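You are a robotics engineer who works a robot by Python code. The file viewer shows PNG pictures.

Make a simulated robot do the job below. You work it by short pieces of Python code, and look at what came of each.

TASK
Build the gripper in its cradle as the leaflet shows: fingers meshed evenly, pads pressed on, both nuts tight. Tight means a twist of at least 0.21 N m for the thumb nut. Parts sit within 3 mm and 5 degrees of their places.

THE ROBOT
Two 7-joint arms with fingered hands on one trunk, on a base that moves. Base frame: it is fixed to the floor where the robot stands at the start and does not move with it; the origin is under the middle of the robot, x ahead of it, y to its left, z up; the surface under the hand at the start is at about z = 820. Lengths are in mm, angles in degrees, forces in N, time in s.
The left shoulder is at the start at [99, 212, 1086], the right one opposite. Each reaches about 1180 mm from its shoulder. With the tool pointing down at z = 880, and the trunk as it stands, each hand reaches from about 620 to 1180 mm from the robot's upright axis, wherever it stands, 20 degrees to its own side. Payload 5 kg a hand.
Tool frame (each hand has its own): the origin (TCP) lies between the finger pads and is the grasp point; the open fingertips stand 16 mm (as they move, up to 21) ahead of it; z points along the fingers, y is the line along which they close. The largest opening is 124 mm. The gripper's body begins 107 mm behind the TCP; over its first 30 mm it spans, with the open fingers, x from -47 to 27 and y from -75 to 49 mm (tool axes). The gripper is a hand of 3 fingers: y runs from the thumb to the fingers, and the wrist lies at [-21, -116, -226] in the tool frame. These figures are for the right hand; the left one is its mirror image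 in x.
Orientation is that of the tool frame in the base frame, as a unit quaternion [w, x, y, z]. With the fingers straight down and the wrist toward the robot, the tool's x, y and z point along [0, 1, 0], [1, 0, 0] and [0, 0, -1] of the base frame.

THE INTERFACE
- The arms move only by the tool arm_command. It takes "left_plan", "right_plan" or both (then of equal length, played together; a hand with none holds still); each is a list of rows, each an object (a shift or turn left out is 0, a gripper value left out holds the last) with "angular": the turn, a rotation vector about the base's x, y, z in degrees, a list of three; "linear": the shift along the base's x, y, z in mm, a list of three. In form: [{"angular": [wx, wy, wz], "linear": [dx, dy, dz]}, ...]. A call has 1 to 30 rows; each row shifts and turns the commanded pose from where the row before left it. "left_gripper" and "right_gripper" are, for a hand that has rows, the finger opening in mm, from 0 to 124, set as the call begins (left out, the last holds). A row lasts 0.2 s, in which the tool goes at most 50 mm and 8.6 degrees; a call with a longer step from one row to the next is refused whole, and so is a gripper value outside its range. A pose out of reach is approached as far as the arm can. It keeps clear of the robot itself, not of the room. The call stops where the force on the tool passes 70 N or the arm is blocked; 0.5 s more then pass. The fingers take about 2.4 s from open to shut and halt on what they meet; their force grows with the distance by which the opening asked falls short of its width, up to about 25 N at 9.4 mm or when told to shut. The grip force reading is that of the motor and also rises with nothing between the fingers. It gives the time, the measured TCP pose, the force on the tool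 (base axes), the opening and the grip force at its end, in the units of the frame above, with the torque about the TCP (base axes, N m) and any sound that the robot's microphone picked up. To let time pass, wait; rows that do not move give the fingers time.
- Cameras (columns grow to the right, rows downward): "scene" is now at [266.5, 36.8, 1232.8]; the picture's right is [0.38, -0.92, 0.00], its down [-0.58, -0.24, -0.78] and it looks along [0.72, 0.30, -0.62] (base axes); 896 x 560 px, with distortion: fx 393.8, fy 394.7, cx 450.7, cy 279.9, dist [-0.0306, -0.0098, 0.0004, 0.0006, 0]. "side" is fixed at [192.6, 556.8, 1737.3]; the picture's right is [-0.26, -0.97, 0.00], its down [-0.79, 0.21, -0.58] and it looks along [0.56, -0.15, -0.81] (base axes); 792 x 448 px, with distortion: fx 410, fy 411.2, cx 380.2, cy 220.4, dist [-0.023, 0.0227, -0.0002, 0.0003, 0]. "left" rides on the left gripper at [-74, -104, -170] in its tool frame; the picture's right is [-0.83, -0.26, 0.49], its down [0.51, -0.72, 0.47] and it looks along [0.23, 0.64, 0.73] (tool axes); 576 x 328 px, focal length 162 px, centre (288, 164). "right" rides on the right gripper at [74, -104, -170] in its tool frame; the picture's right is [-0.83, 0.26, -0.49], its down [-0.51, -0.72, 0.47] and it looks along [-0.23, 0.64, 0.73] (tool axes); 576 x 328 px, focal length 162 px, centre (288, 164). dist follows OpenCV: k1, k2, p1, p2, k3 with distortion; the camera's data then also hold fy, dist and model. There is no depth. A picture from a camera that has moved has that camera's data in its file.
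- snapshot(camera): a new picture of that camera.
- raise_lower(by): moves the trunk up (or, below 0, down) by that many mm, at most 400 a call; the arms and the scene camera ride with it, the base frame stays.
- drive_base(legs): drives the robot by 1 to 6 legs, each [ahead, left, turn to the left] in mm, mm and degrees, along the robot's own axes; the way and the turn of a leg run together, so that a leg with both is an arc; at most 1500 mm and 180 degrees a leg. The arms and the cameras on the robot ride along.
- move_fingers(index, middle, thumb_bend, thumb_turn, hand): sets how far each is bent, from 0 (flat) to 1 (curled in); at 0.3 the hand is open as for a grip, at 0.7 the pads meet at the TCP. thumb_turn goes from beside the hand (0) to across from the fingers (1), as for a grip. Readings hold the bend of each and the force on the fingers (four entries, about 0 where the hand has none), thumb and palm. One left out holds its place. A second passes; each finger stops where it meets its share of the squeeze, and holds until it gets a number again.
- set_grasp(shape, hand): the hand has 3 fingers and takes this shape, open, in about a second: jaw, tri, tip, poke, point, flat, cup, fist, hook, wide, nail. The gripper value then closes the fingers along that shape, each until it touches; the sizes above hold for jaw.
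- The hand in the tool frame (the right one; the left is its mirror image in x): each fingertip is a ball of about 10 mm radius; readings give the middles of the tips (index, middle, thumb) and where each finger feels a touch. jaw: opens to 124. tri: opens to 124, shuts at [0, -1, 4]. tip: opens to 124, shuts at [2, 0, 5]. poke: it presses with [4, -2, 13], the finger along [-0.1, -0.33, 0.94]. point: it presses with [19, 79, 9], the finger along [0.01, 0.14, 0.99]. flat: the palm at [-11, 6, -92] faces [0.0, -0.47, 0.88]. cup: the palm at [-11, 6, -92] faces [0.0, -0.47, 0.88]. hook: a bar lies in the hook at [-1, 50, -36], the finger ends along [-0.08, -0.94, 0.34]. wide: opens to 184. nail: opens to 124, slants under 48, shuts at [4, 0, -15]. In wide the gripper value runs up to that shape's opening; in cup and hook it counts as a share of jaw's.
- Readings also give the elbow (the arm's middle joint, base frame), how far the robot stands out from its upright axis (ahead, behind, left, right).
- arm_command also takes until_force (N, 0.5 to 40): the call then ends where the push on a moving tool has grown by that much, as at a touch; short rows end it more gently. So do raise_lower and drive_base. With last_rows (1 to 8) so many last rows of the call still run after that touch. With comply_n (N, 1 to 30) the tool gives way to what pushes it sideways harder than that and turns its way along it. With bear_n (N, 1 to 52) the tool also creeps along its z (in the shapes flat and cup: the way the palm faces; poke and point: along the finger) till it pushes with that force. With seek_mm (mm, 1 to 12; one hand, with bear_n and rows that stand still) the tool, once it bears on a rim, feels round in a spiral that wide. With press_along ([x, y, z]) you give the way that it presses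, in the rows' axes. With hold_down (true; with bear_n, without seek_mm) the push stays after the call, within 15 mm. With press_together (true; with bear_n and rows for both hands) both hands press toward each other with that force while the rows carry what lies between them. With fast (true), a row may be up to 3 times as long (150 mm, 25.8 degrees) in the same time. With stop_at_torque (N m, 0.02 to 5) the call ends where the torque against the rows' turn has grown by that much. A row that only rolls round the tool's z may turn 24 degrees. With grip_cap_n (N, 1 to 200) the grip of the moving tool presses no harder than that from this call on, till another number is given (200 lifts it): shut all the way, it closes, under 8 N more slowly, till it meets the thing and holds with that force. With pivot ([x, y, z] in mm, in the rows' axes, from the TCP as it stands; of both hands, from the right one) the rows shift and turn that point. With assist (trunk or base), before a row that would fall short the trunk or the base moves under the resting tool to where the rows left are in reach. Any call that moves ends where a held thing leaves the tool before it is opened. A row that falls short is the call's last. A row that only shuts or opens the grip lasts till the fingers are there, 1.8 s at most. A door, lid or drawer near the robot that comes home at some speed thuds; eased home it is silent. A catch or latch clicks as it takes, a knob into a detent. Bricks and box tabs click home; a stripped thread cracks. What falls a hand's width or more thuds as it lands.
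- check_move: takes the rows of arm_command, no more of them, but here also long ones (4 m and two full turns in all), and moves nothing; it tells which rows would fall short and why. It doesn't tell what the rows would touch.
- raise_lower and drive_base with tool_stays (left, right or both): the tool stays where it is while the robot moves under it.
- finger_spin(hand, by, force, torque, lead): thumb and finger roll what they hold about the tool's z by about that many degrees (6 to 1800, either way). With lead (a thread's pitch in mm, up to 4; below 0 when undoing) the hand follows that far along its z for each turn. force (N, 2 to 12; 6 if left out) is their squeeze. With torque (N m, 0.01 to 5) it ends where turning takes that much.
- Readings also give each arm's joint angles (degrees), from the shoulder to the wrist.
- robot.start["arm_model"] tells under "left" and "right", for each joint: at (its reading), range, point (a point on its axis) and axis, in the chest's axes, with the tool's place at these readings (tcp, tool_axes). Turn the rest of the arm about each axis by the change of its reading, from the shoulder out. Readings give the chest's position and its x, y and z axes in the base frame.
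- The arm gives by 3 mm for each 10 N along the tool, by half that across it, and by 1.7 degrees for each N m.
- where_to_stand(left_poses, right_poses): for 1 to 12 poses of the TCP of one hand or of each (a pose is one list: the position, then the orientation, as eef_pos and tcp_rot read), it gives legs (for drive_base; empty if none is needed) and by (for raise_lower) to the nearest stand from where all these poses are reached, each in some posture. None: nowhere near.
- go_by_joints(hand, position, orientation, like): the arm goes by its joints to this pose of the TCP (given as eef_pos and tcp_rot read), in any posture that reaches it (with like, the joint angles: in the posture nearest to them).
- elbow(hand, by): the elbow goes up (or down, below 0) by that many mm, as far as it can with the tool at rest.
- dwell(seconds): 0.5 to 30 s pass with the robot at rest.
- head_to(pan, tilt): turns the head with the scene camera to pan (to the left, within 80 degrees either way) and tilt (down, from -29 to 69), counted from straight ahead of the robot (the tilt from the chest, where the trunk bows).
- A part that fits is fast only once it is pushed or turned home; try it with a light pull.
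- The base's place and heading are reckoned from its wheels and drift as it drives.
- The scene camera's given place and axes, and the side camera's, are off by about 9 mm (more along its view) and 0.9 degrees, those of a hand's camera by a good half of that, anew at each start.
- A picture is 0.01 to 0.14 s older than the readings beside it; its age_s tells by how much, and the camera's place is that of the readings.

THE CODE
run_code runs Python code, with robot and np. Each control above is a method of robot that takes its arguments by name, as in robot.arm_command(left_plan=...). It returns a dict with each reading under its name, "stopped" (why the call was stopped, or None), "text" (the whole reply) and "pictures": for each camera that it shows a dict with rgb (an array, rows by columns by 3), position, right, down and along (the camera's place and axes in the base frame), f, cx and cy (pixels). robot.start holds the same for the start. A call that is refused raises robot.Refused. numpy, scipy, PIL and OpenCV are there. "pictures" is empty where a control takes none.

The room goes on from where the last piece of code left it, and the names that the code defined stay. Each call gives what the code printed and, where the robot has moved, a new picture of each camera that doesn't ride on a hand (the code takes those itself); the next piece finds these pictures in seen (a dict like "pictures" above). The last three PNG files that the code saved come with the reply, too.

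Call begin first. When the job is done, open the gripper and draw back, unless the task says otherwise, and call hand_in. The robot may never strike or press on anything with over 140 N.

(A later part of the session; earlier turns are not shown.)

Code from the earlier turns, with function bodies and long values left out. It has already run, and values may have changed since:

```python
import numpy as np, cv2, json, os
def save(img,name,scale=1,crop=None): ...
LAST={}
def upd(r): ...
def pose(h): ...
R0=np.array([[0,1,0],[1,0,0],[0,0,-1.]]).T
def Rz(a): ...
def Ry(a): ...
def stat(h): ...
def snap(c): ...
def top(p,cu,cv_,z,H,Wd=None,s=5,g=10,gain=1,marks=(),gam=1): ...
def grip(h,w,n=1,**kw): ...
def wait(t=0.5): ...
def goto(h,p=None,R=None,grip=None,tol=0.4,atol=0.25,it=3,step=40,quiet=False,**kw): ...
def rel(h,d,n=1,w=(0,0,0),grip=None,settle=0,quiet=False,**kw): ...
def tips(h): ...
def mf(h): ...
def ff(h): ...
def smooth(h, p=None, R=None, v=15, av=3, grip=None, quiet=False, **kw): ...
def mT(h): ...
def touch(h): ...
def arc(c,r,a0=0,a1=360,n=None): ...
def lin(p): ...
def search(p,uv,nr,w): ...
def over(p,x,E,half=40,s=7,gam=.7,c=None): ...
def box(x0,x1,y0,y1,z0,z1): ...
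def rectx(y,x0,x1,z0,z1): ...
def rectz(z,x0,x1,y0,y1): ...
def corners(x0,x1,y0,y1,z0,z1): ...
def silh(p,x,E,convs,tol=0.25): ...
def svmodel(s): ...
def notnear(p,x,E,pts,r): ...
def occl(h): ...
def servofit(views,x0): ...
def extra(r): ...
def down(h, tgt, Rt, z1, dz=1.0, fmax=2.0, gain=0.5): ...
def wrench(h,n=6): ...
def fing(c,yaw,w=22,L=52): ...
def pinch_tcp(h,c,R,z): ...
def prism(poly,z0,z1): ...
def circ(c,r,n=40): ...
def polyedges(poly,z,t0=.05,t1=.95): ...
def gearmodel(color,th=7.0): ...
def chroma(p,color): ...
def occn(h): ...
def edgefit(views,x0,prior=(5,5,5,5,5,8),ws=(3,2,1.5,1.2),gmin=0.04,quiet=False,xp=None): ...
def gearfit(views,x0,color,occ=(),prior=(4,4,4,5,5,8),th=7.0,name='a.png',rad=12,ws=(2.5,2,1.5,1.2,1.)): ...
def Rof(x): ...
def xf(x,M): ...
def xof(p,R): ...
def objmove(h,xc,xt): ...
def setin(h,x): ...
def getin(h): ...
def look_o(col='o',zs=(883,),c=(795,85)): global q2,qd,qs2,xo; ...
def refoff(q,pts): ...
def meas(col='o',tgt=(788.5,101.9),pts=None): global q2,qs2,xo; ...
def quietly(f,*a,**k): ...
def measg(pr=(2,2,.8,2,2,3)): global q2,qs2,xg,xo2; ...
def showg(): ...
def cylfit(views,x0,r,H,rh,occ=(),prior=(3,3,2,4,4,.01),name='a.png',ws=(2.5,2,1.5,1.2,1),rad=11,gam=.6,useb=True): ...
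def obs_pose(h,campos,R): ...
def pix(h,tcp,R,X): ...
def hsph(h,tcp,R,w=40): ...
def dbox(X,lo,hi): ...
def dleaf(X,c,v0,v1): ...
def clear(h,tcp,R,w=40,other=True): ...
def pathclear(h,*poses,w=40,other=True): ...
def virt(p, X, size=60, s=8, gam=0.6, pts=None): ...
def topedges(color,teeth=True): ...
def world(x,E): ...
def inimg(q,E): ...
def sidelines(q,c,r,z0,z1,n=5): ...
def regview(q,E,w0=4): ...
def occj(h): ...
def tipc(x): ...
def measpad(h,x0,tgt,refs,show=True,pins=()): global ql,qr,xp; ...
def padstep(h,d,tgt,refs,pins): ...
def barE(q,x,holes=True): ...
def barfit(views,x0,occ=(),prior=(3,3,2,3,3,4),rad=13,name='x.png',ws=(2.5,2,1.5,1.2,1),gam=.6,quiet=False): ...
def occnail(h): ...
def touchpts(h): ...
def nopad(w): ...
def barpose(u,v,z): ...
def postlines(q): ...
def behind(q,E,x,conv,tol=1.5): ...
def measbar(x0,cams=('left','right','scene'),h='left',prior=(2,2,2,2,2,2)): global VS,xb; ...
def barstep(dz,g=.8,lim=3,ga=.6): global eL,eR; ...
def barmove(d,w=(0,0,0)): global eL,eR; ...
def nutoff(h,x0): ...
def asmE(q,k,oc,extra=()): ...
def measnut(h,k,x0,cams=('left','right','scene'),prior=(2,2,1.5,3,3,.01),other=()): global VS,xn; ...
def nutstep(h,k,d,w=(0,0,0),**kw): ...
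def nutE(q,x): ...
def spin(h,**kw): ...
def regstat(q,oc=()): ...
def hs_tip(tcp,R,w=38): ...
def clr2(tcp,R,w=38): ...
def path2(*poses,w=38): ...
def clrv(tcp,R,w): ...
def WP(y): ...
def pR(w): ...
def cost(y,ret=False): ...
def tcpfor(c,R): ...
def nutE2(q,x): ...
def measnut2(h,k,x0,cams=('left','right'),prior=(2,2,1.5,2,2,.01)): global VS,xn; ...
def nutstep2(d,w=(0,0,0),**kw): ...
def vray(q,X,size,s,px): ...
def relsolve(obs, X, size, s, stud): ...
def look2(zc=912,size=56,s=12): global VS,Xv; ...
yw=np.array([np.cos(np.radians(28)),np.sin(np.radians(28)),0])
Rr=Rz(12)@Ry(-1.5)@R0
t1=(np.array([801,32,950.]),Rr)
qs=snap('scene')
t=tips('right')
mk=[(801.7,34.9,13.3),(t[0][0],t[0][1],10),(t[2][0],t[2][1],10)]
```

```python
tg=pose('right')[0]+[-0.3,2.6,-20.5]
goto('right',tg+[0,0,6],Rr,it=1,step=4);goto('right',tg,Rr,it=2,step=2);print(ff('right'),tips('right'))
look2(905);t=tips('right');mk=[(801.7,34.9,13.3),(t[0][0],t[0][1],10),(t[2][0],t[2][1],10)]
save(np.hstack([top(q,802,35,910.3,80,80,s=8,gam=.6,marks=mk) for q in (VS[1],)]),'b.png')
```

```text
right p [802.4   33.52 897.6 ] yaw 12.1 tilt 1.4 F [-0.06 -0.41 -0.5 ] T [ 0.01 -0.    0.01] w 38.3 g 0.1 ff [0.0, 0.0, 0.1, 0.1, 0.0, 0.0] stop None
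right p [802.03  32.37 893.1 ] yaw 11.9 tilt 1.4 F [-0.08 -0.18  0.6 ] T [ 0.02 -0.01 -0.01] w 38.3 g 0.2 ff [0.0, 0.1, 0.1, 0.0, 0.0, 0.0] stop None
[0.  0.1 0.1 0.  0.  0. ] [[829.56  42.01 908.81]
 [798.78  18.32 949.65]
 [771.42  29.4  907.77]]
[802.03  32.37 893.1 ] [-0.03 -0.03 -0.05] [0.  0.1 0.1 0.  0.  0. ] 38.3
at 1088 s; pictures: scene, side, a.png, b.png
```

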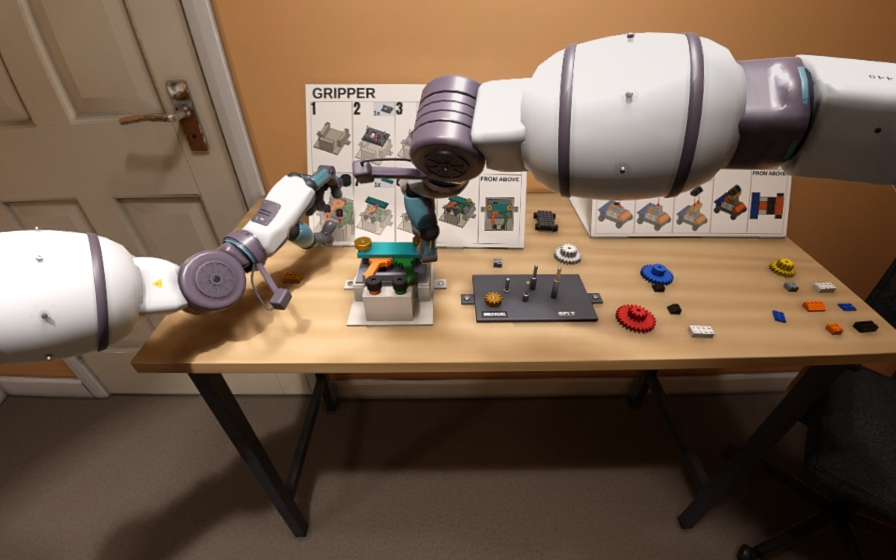

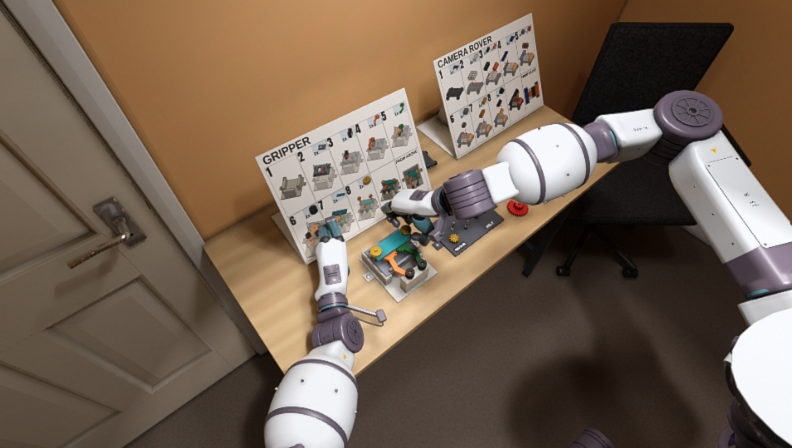

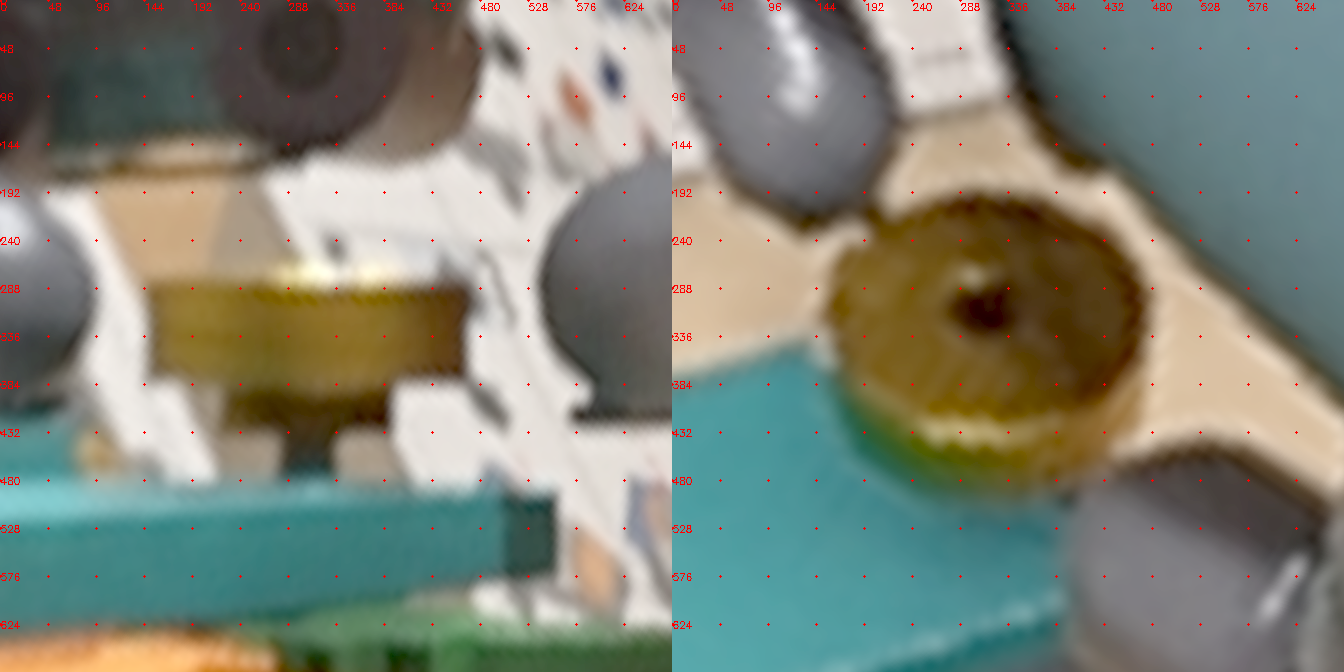

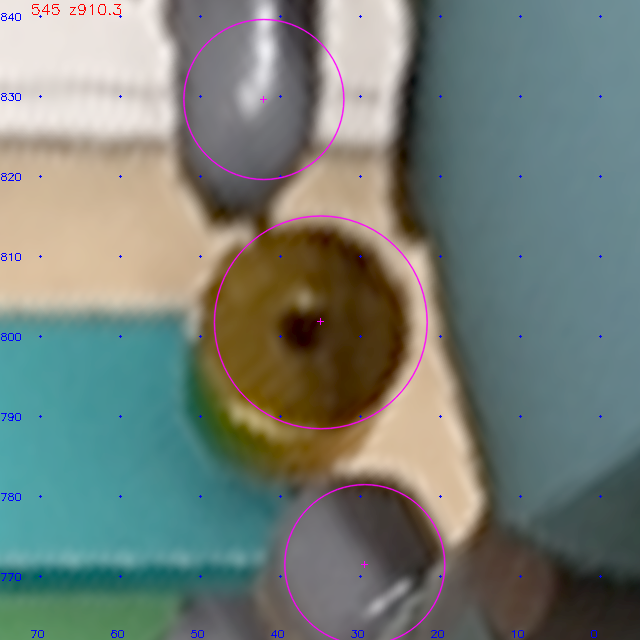

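```python
rel('right',[0.7,0.8,-1.8],2,settle=4,quiet=True)
grip('right',0,8,grip_cap_n=6);stat('right');print(touch('right'),mf('right'))
rel('right',[0,0,-0.8],1,settle=4,quiet=True);print(mf('right'),ff('right'))
r=spin('right',by=360,force=6,torque=0.10,lead=0.6)
wait(.5);look2(905)
```

```text
right p [802.48  34.24 890.2 ] yaw 11.9 tilt 1.4 F [1.01 1.64 0.  ] T [ 0.04 -0.02 -0.01] w 22.9 g 6.2 ff [4.6, 0.1, 0.0, 0.0, 2.5, 0.1] stop None
right_touch: [[2.3, 13.7, -15.1], -, [0.2, -14.0, -16.8]] [0.97 0.43 0.22]
[1.69 0.74 0.06] [5.2 0.1 0.  0.  3.4 0.1]
['t: 1117.2', 'fingers rolled: 359.0', 'strokes: 12'] stopped None
right p [802.5   34.02 888.8 ] yaw 11.9 tilt 1.4 F [ 0.   0.  -1.1] T [-0.01 -0.01  0.  ] w 29.2 g 0.1 ff [0.0, 0.0, 0.1, 0.0, 0.2, 0.0] stop None
[802.53  34.11 888.9 ] [-0.13 -0.06 -0.36] [0.2 0.1 0.  0.  0.  0.1] 32.9
at 1118 s; pictures: scene, side, a.png
```

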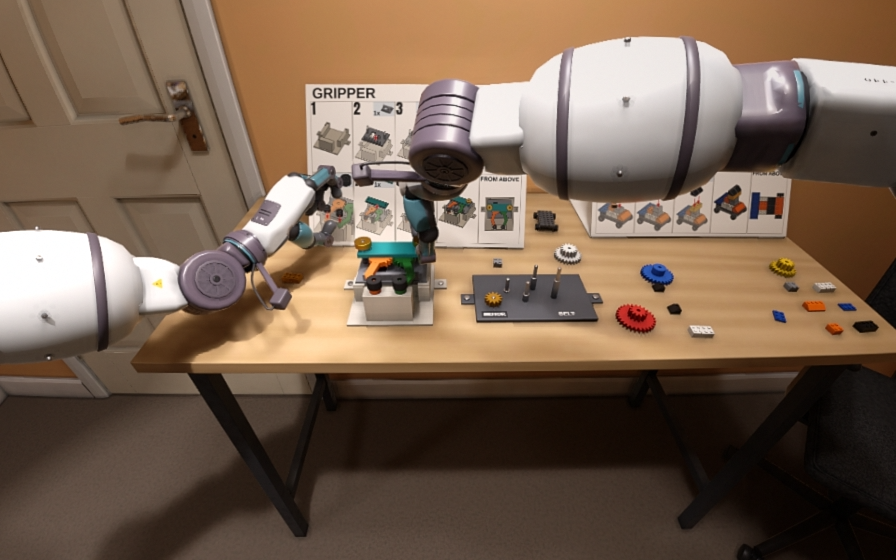

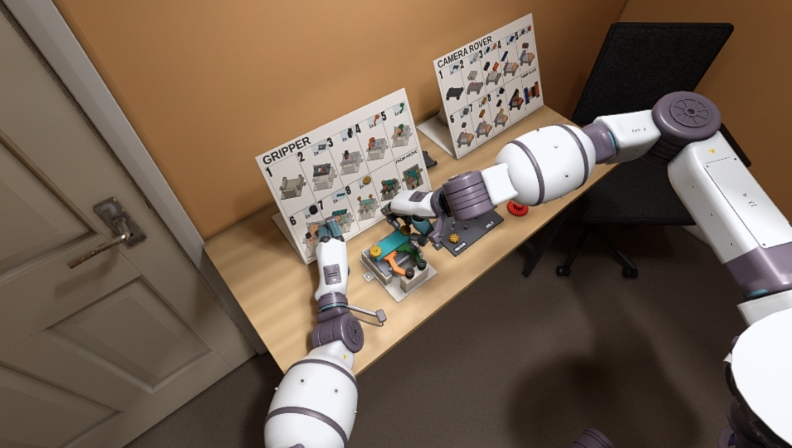

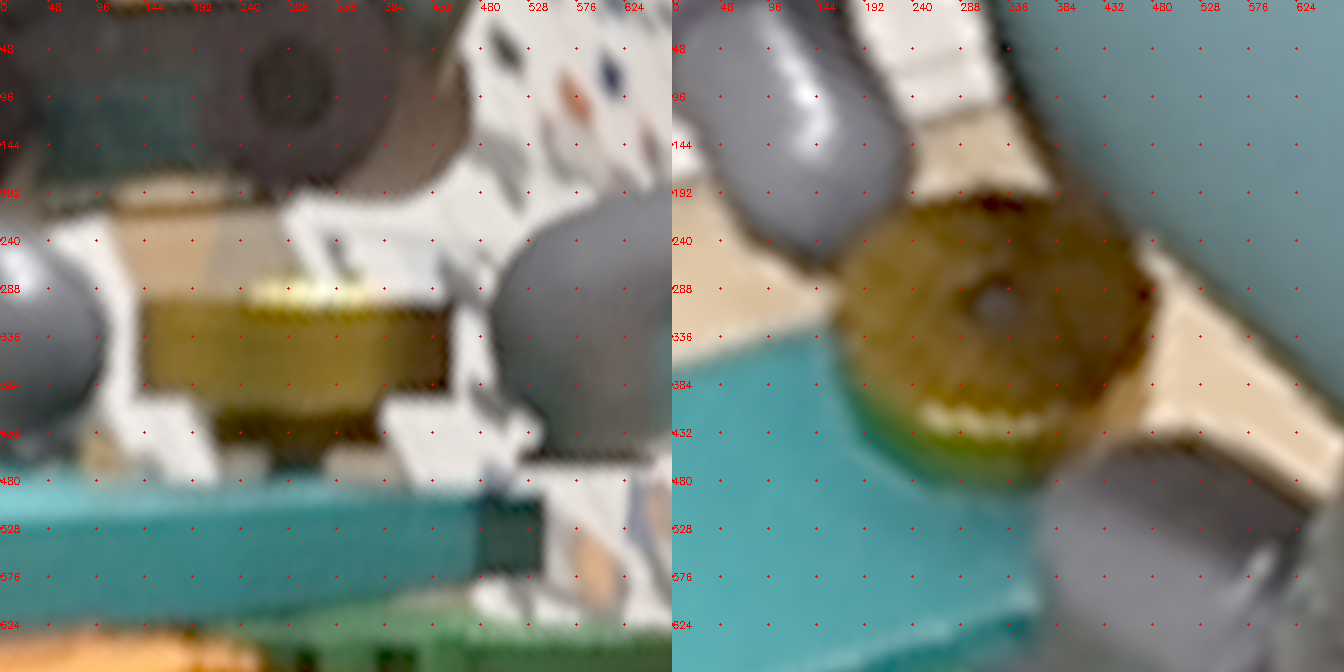

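```python
r=spin('right',by=720,force=6,torque=0.10,lead=0.3)
wait(.5);look2(905)
```

```text
['t: 1166.0', 'fingers rolled: 718.0', 'strokes: 23'] stopped None
right p [802.67  34.16 888.7 ] yaw 11.9 tilt 1.4 F [-0.45 -0.03  0.1 ] T [ 0.01 -0.06  0.03] w 29.1 g 0.0 ff [0.0, 0.0, 0.1, 0.0, 0.1, 0.0] stop None
[802.61  34.29 888.7 ] [-0.3   0.07  0.28] [0.  0.  0.  0.  0.1 0. ] 31.2
at 1166 s; pictures: scene, side, a.png
```

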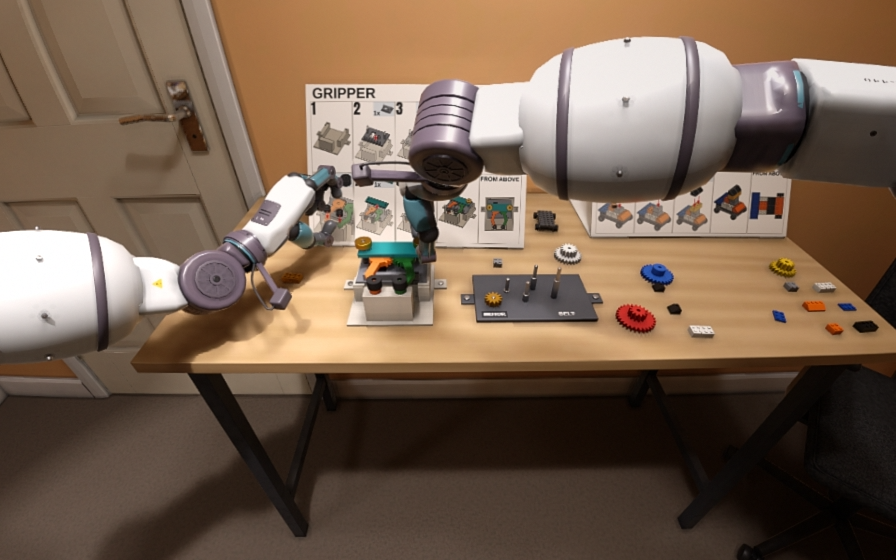

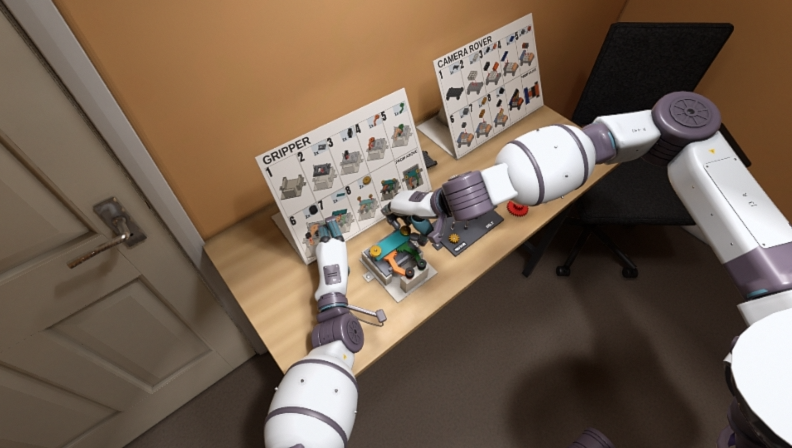

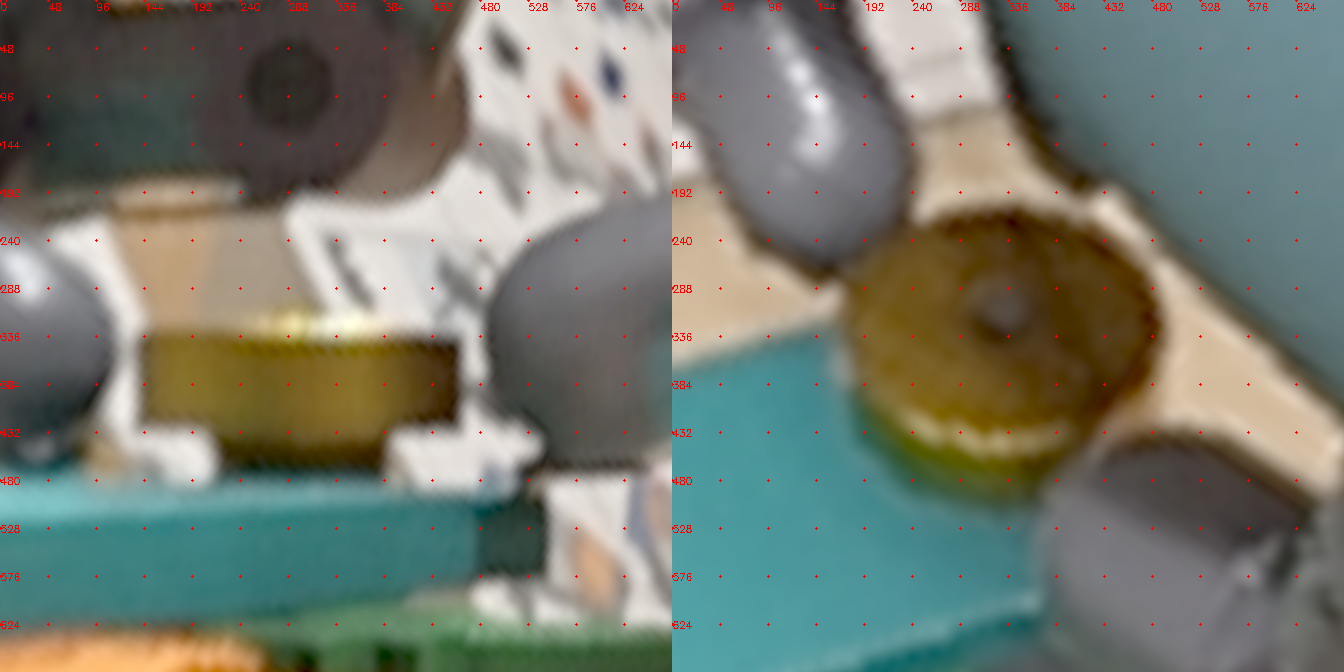

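```python
rel('right',[0,0,-1.0],1,settle=4,quiet=True);print(pose('right')[0],ff('right'))
r=spin('right',by=540,force=6,torque=0.10,lead=0.2)
wait(.5);look2(905)
```

```text
[801.96  35.32 887.9 ] [0.  0.  0.  0.  0.3 0.1]
['t: 1179.1', 'fingers rolled: 0.0', 'strokes: 0', 'stopped: the jaws are shut, and hold nothing'] stopped the jaws are shut, and hold nothing
right p [802.26  35.52 887.8 ] yaw 11.4 tilt 1.7 F [ 0.43  0.25 -0.5 ] T [ 0.01 -0.1  -0.05] w 25.8 g 9.1 ff [8.1, 0.0, 0.0, 0.1, 7.6, 0.0] stop the jaws are shut, and hold nothing
[802.35  35.49 887.9 ] [ 0.65 -0.2   0.49] [6.1 0.1 0.  0.  5.5 0. ] 25.8
at 1181 s; pictures: scene, side, a.png
```

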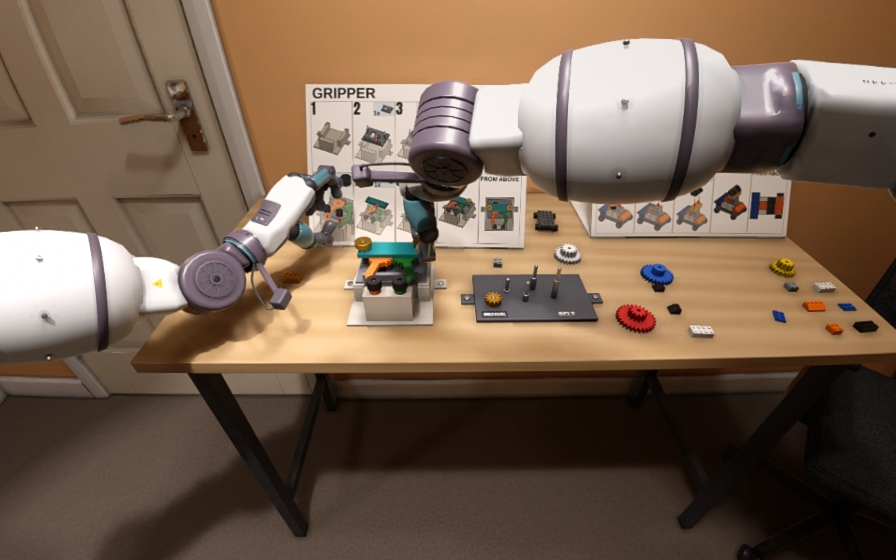

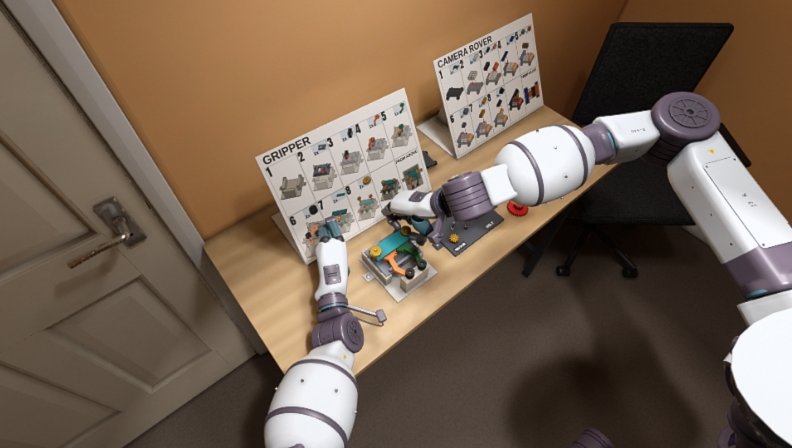

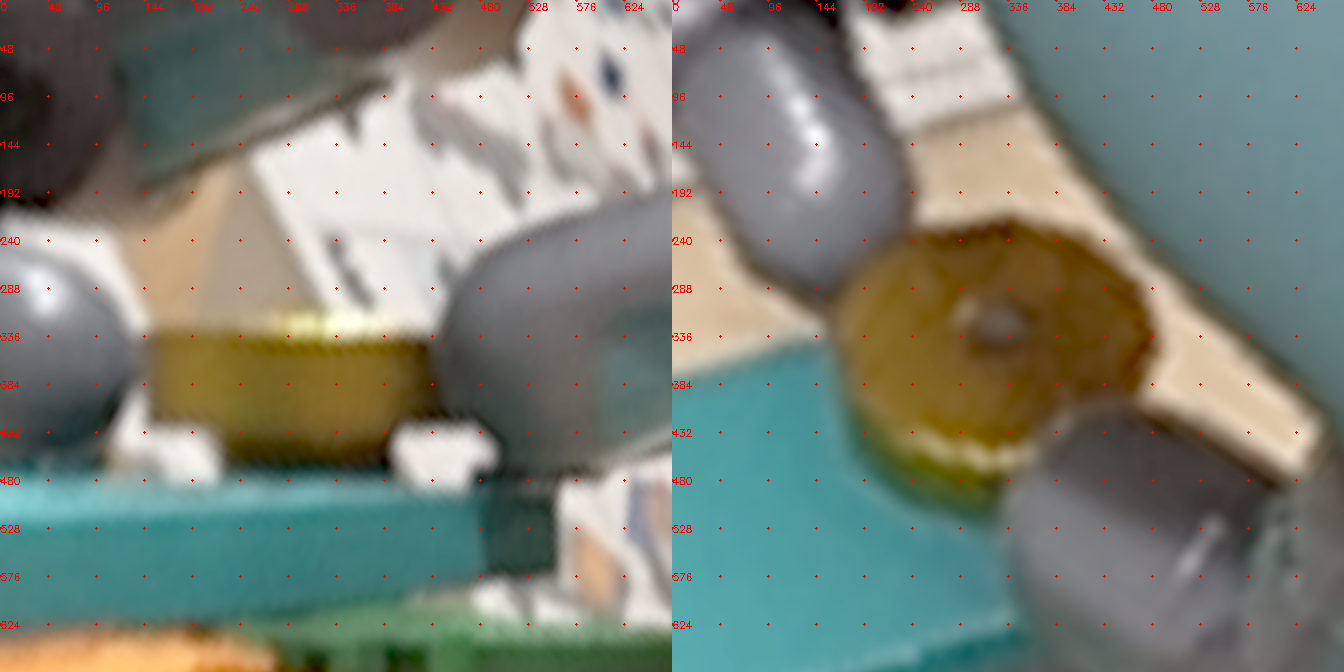

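```python
print(r['text'])
A=[]
for i in range(4):
    wait(.5);A.append(touchpts('right'))
p,R=pose('right');print(np.mean(A,0));print(p+np.mean(A,0)@R.T);print(tips('right'),ff('right'),mT('right'))
```

```text
t: 1179.1
left_eef_pos: [754.1, 521.4, 910.5]
left_tcp_rot: [0.375, 0.624, 0.587, 0.354]
left_force: [0.1, 0.1, 0.7]
left_mean force: [0.01, 0.04, 0.1]
left_ft_torque: [0.02, 0.0, -0.01]
left_width: 35.8
left_grasp_force: 0.0
left_shape: nail
left_bend: [0.69, 0.93, 0.5, 1.0]
left_finger forces: [0.1, 0.1, 0.0, 0.0, 0.0, 0.0]
left_fingertips: [[-4.0, 28.8, -14.1], [13.0, -3.6, -56.8], [-3.1, -29.3, -16.9]]
left_joint angles: [-51.7, 122.5, 64.3, 105.0, -58.6, -38.6, 146.3]
left_elbow: [121.5, 699.5, 1091.3]
right_eef_pos: [727.0, 341.1, 887.8]
right_tcp_rot: [0.006, 0.469, 0.883, 0.014]
right_force: [0.3, 0.4, -0.5]
right_mean force: [1.21, 0.74, 0.39]
right_ft_torque: [0.05, -0.09, -0.05]
right_width: 25.8
right_grasp_force: 9.1
right_shape: nail
right_bend: [0.71, 1.0, 0.5, 1.0]
right_finger forces: [8.1, 0.0, 0.0, 0.1, 7.6, 0.0]
right_fingertips: [[4.3, 22.7, -13.9], [-12.5, -2.6, -70.5], [3.6, -23.2, -17.1]]
right_touch: [[8.4, 17.9, -4.1], -, [3.2, -14.7, -15.8]]
right_joint angles: [137.6, 29.7, -102.8, 104.1, 61.2, -65.0, 72.5]
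right_elbow: [644.5, -185.4, 1176.1]
trunk travel left (down, up): [-283.0, 281.0]
robot x, y, heading: [3.0, 1.1, 22.4]
stands out: [916.0, 296.0, 690.0, 499.0]
chest position: [76.1, 32.2, 1104.3]
chest axes: [[0.7483, 0.313, -0.5848], [-0.3859, 0.9225, 0.0], [0.5395, 0.2257, 0.8112]]
head pan, tilt: [0.1, 37.9]
fingers rolled: 0.0
strokes: 0
stopped: the jaws are shut, and hold nothing
[[  8.28  17.58  -3.68]
 [  3.07 -14.9  -15.87]]
[[817.82  47.05 892.13]
 [786.68  35.41 903.32]]
[[823.33  44.09 902.49]
 [800.22  22.12 958.26]
 [778.3   33.73 904.69]] [5.7 0.  0.1 0.  5.1 0.1] [ 0.03 -0.03 -0.04]
at 1187 s; pictures: scene, side
```

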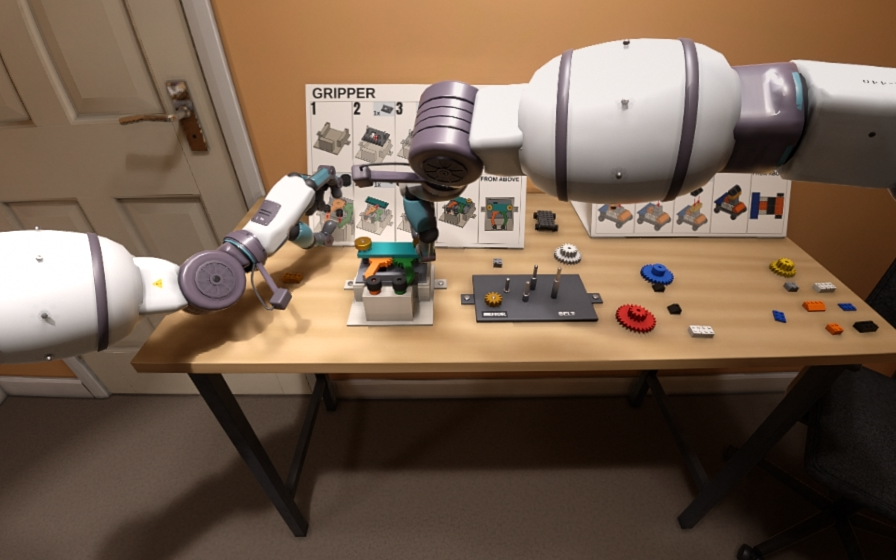

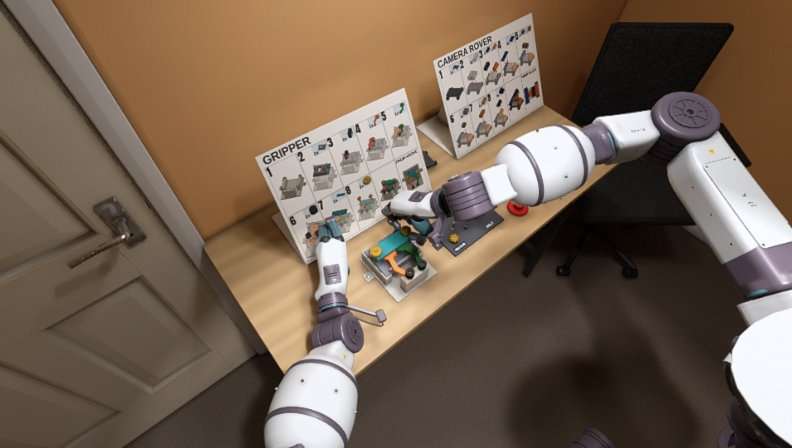

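```python
grip('right',33,4)
Rr=Rz(8)@Ry(-3.6)@R0
goto('right',[802.9,34.2,888.8],Rr,it=2,step=2);print(tips('right'))
grip('right',0,8,grip_cap_n=6);p,R=pose('right');print(touch('right'),p+touchpts('right')@R.T,ff('right'),mf('right'))
tp=p+touchpts('right')@R.T
if tp[:,2].min()>898:
    r=spin('right',by=540,force=6,torque=0.10,lead=0.1)
wait(.5);look2(905)
```

```text
right p [804.32  32.93 888.5 ] yaw 8.0 tilt 3.5 F [-0.32  0.02  0.7 ] T [0.   0.01 0.02] w 31.8 g 0.1 ff [0.0, 0.0, 0.0, 0.1, 0.5, 0.0] stop None
[[828.64  41.03 903.86]
 [797.92  18.31 945.22]
 [775.92  32.6  901.8 ]]
right_touch: [[2.4, 12.9, -14.8], -, [3.3, -15.3, -15.9]] [[815.43  37.07 903.75]
 [787.36  34.03 903.13]] [5.4 0.  0.  0.  4.8 0.1] [0.26 0.1  0.39]
['t: 1215.0', 'fingers rolled: 63.0', 'strokes: 4', 'stopped: the twist at the wrist rose to the torque asked for'] stopped the twist at the wrist rose to the torque asked for
right p [804.83  28.17 888.3 ] yaw -7.4 tilt 3.9 F [-0.51 -0.44  2.8 ] T [0.   0.09 0.01] w 30.4 g 0.0 ff [0.0, 0.0, 0.0, 0.0, 2.9, 0.0] stop the twist at the wrist rose to the torque asked for
[804.79  28.08 888.5 ] [-0.06 -0.11  1.52] [0.1 0.1 0.  0.  0.5 0.1] 29.2
at 1216 s; pictures: scene, side, a.png
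```

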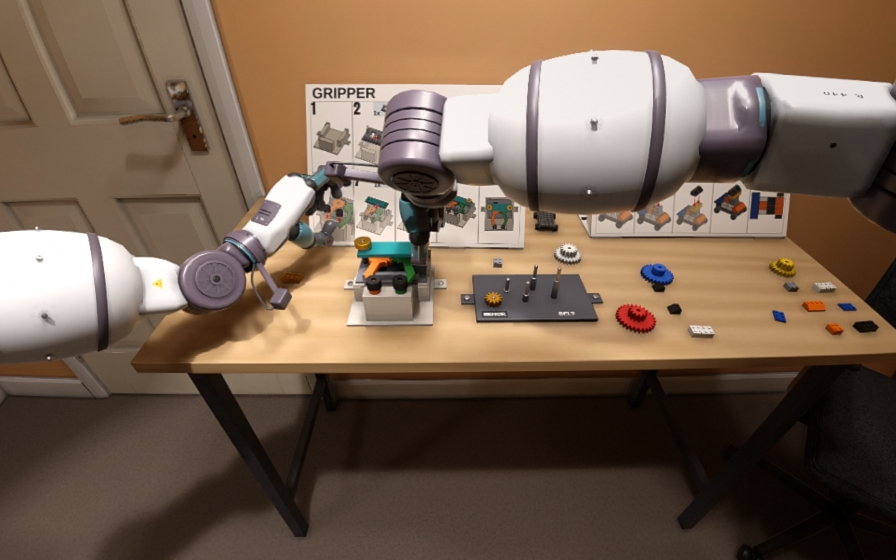

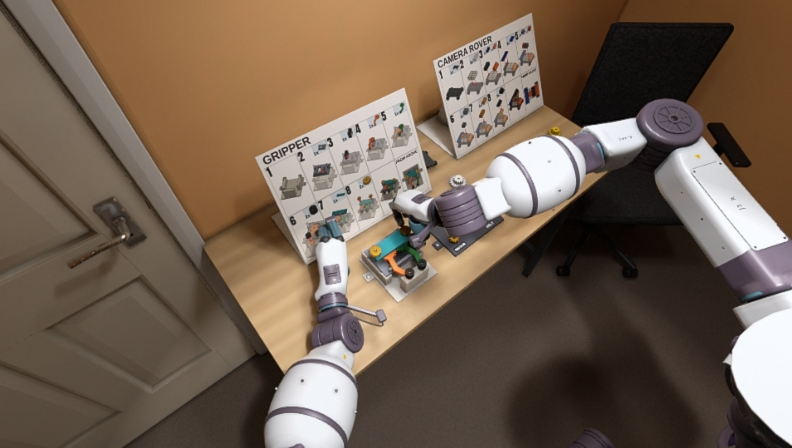

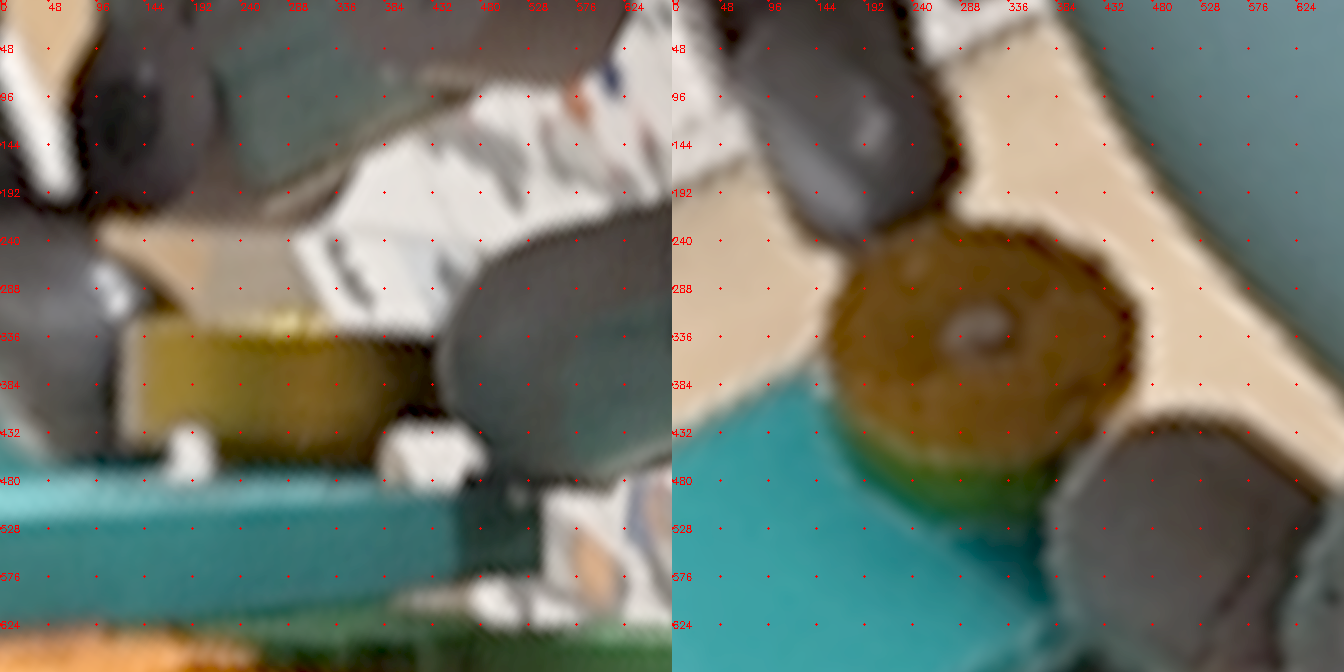

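```python
grip('right',37,3);smooth('right',pose('right')[0]+[0,0,60],v=6)
upd(robot.set_grasp(shape='tip',hand='right'));grip('right',36,8,grip_cap_n=200);print(LAST['right_fingertips'])
Rt=Rz(18)@Ry(-1.5)@R0;MID=np.array([0.9,-0.7,4.6])
NC=np.array([801.6,36.2])
goto('right',tcpfor([*NC,925],Rt),Rt,it=2,step=10);print(tips('right'))
def nutrel(h,z,x0):
    q=snap(h);t=tips(h);x=np.array([*x0,z,0,0,0],float)
    E=nutE2(q,x);p,R=pose(h);oc=[t[0],t[2]]+[t[2]+R@np.array([0,-.5,-.86])*a for a in(12,24,36)]
    E=E[notnear(q,x,E,oc[:2],11)&notnear(q,x,E,oc[2:],15)]
    x=edgefit([(q,E)],x,prior=(2,2,.05,.05,.05,.01),ws=(2.5,2,1.5,1.2,1),gmin=.02,quiet=True)
    mk=[(x[0],x[1],13.3),(t[0][0],t[0][1],10),(t[2][0],t[2][1],10)]
    save(top(q,x0[0],x0[1],z,80,80,s=8,gam=.6,marks=mk),'b.png');m=(t[0]+t[2])/2;print('nut',x[:3],'pinch mid',m);return x,m
x,m=nutrel('right',905.8,NC);look2(912)
```

```text
right p [805.26  28.43 947.7 ] yaw -7.4 tilt 3.9 F [-0.34 -0.29  1.5 ] T [-0.02  0.01 -0.01] w 37.3 g 0.1 ff [0.1, 0.1, 0.0, 0.0, 0.0, 0.0] stop None
[[2.0, 27.7, 5.1], [-12.2, -4.2, -55.5], [-0.4, -29.0, 4.1]]
right p [802.6   34.52 929.9 ] yaw 17.9 tilt 1.3 F [-0.46  0.19  0.  ] T [0.05 0.02 0.01] w 37.0 g 0.1 ff [0.0, 0.1, 0.0, 0.0, 0.1, 0.1] stop None
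[[828.46  44.92 925.41]
 [801.08  21.51 985.36]
 [775.22  25.25 925.16]]
nut [802.3   35.91 905.8 ] pinch mid [801.84  35.09 925.28]
[802.6   34.52 929.9 ] [-0.31 -0.45 -0.06] [0.  0.1 0.  0.  0.1 0.1] 37.0
at 1227 s; pictures: scene, side, b.png, a.png
```

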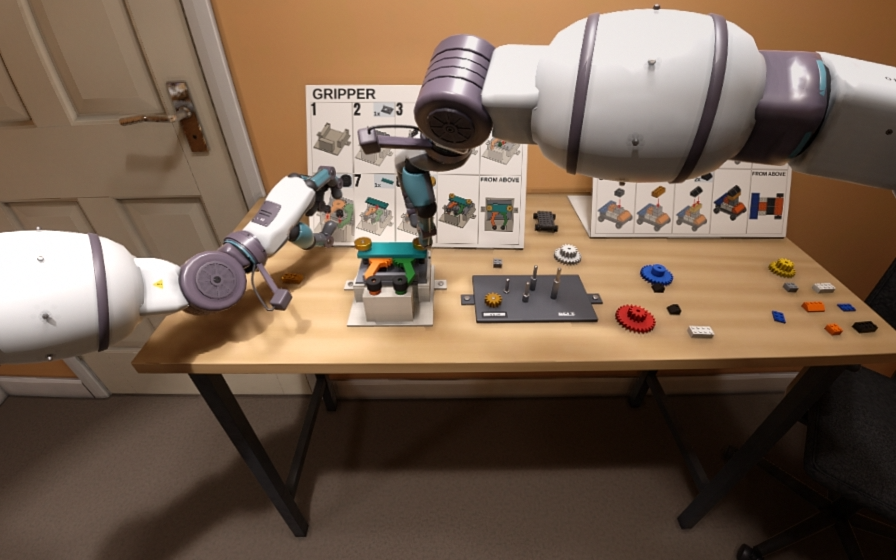

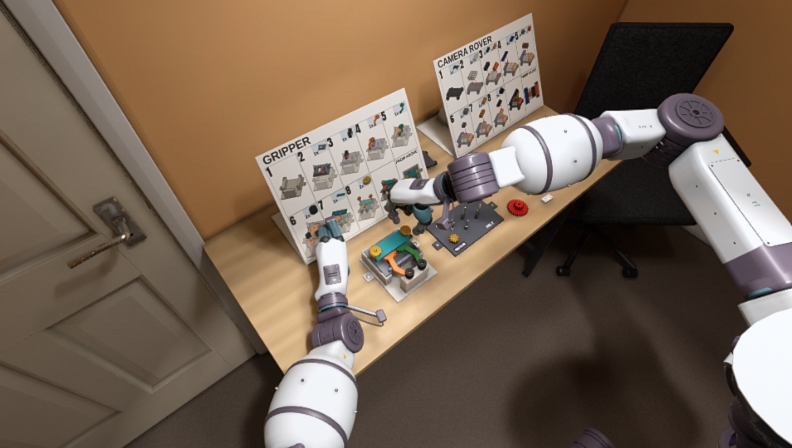

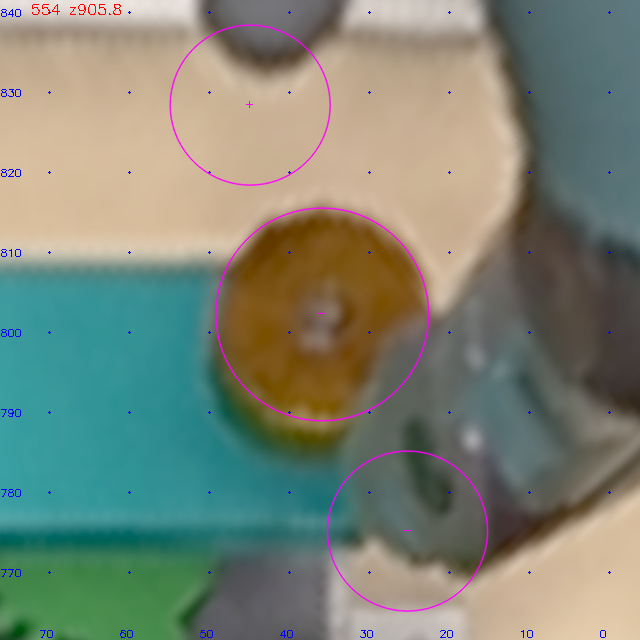

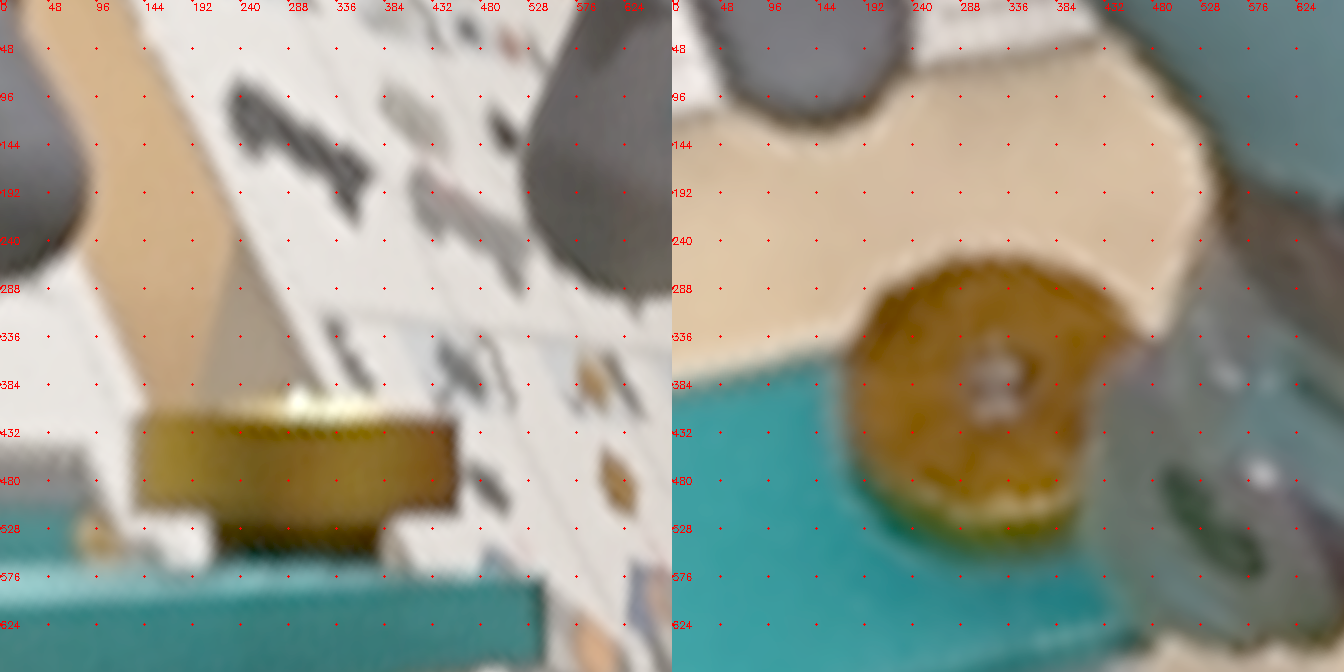

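```python
tg=pose('right')[0]+[0.5,0.7,-22.5]
goto('right',tg+[0,0,6],Rt,it=1,step=4);goto('right',tg,Rt,it=2,step=2);print(ff('right'),tips('right'))
x,m=nutrel('right',905.8,NC)
def tq(h,n=6):
    T_=[];F_=[]
    for i in range(n):
        wait(.5);T_.append(mT(h));F_.append(mf(h))
    return np.mean(T_,0),np.mean(F_,0)
T0,F0=tq('right',10);print('zero',T0*1000,F0)
grip('right',0,10,grip_cap_n=16);p,R=pose('right');stat('right');print(p+touchpts('right')@R.T,mf('right'));look2(905)
```

```text
right p [802.2   36.42 914.2 ] yaw 17.9 tilt 1.7 F [ 0.53 -0.55  0.4 ] T [-0.01  0.    0.02] w 37.0 g 0.0 ff [0.1, 0.1, 0.0, 0.0, 0.1, 0.1] stop None
right p [803.1   35.72 905.5 ] yaw 18.0 tilt 1.2 F [-1.02 -0.12  0.1 ] T [-0.04  0.03 -0.02] w 37.0 g 0.0 ff [0.0, 0.1, 0.1, 0.1, 0.0, 0.0] stop None
[0.  0.1 0.1 0.1 0.  0. ] [[828.91  46.21 900.96]
 [801.9   22.23 960.85]
 [775.71  26.44 900.82]]
nut [803.63  36.75 905.8 ] pinch mid [802.31  36.33 900.89]
zero [-7.69 -5.46  4.  ] [-0.05  0.   -0.1 ]
right p [803.76  35.22 907.7 ] yaw 18.0 tilt 1.2 F [0.19 0.46 1.5 ] T [-0.01  0.02 -0.02] w 17.8 g 16.6 ff [16.5, 0.1, 0.1, 0.0, 16.5, 0.1] stop None
[[816.3   40.68 902.28]
 [790.07  32.07 902.33]] [-0.05  0.09  1.33]
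[803.76  35.22 907.7 ] [-0.05  0.09  1.33] [16.5  0.1  0.1  0.  16.5  0.1] 17.8
at 1239 s; pictures: scene, side, b.png, a.png
```

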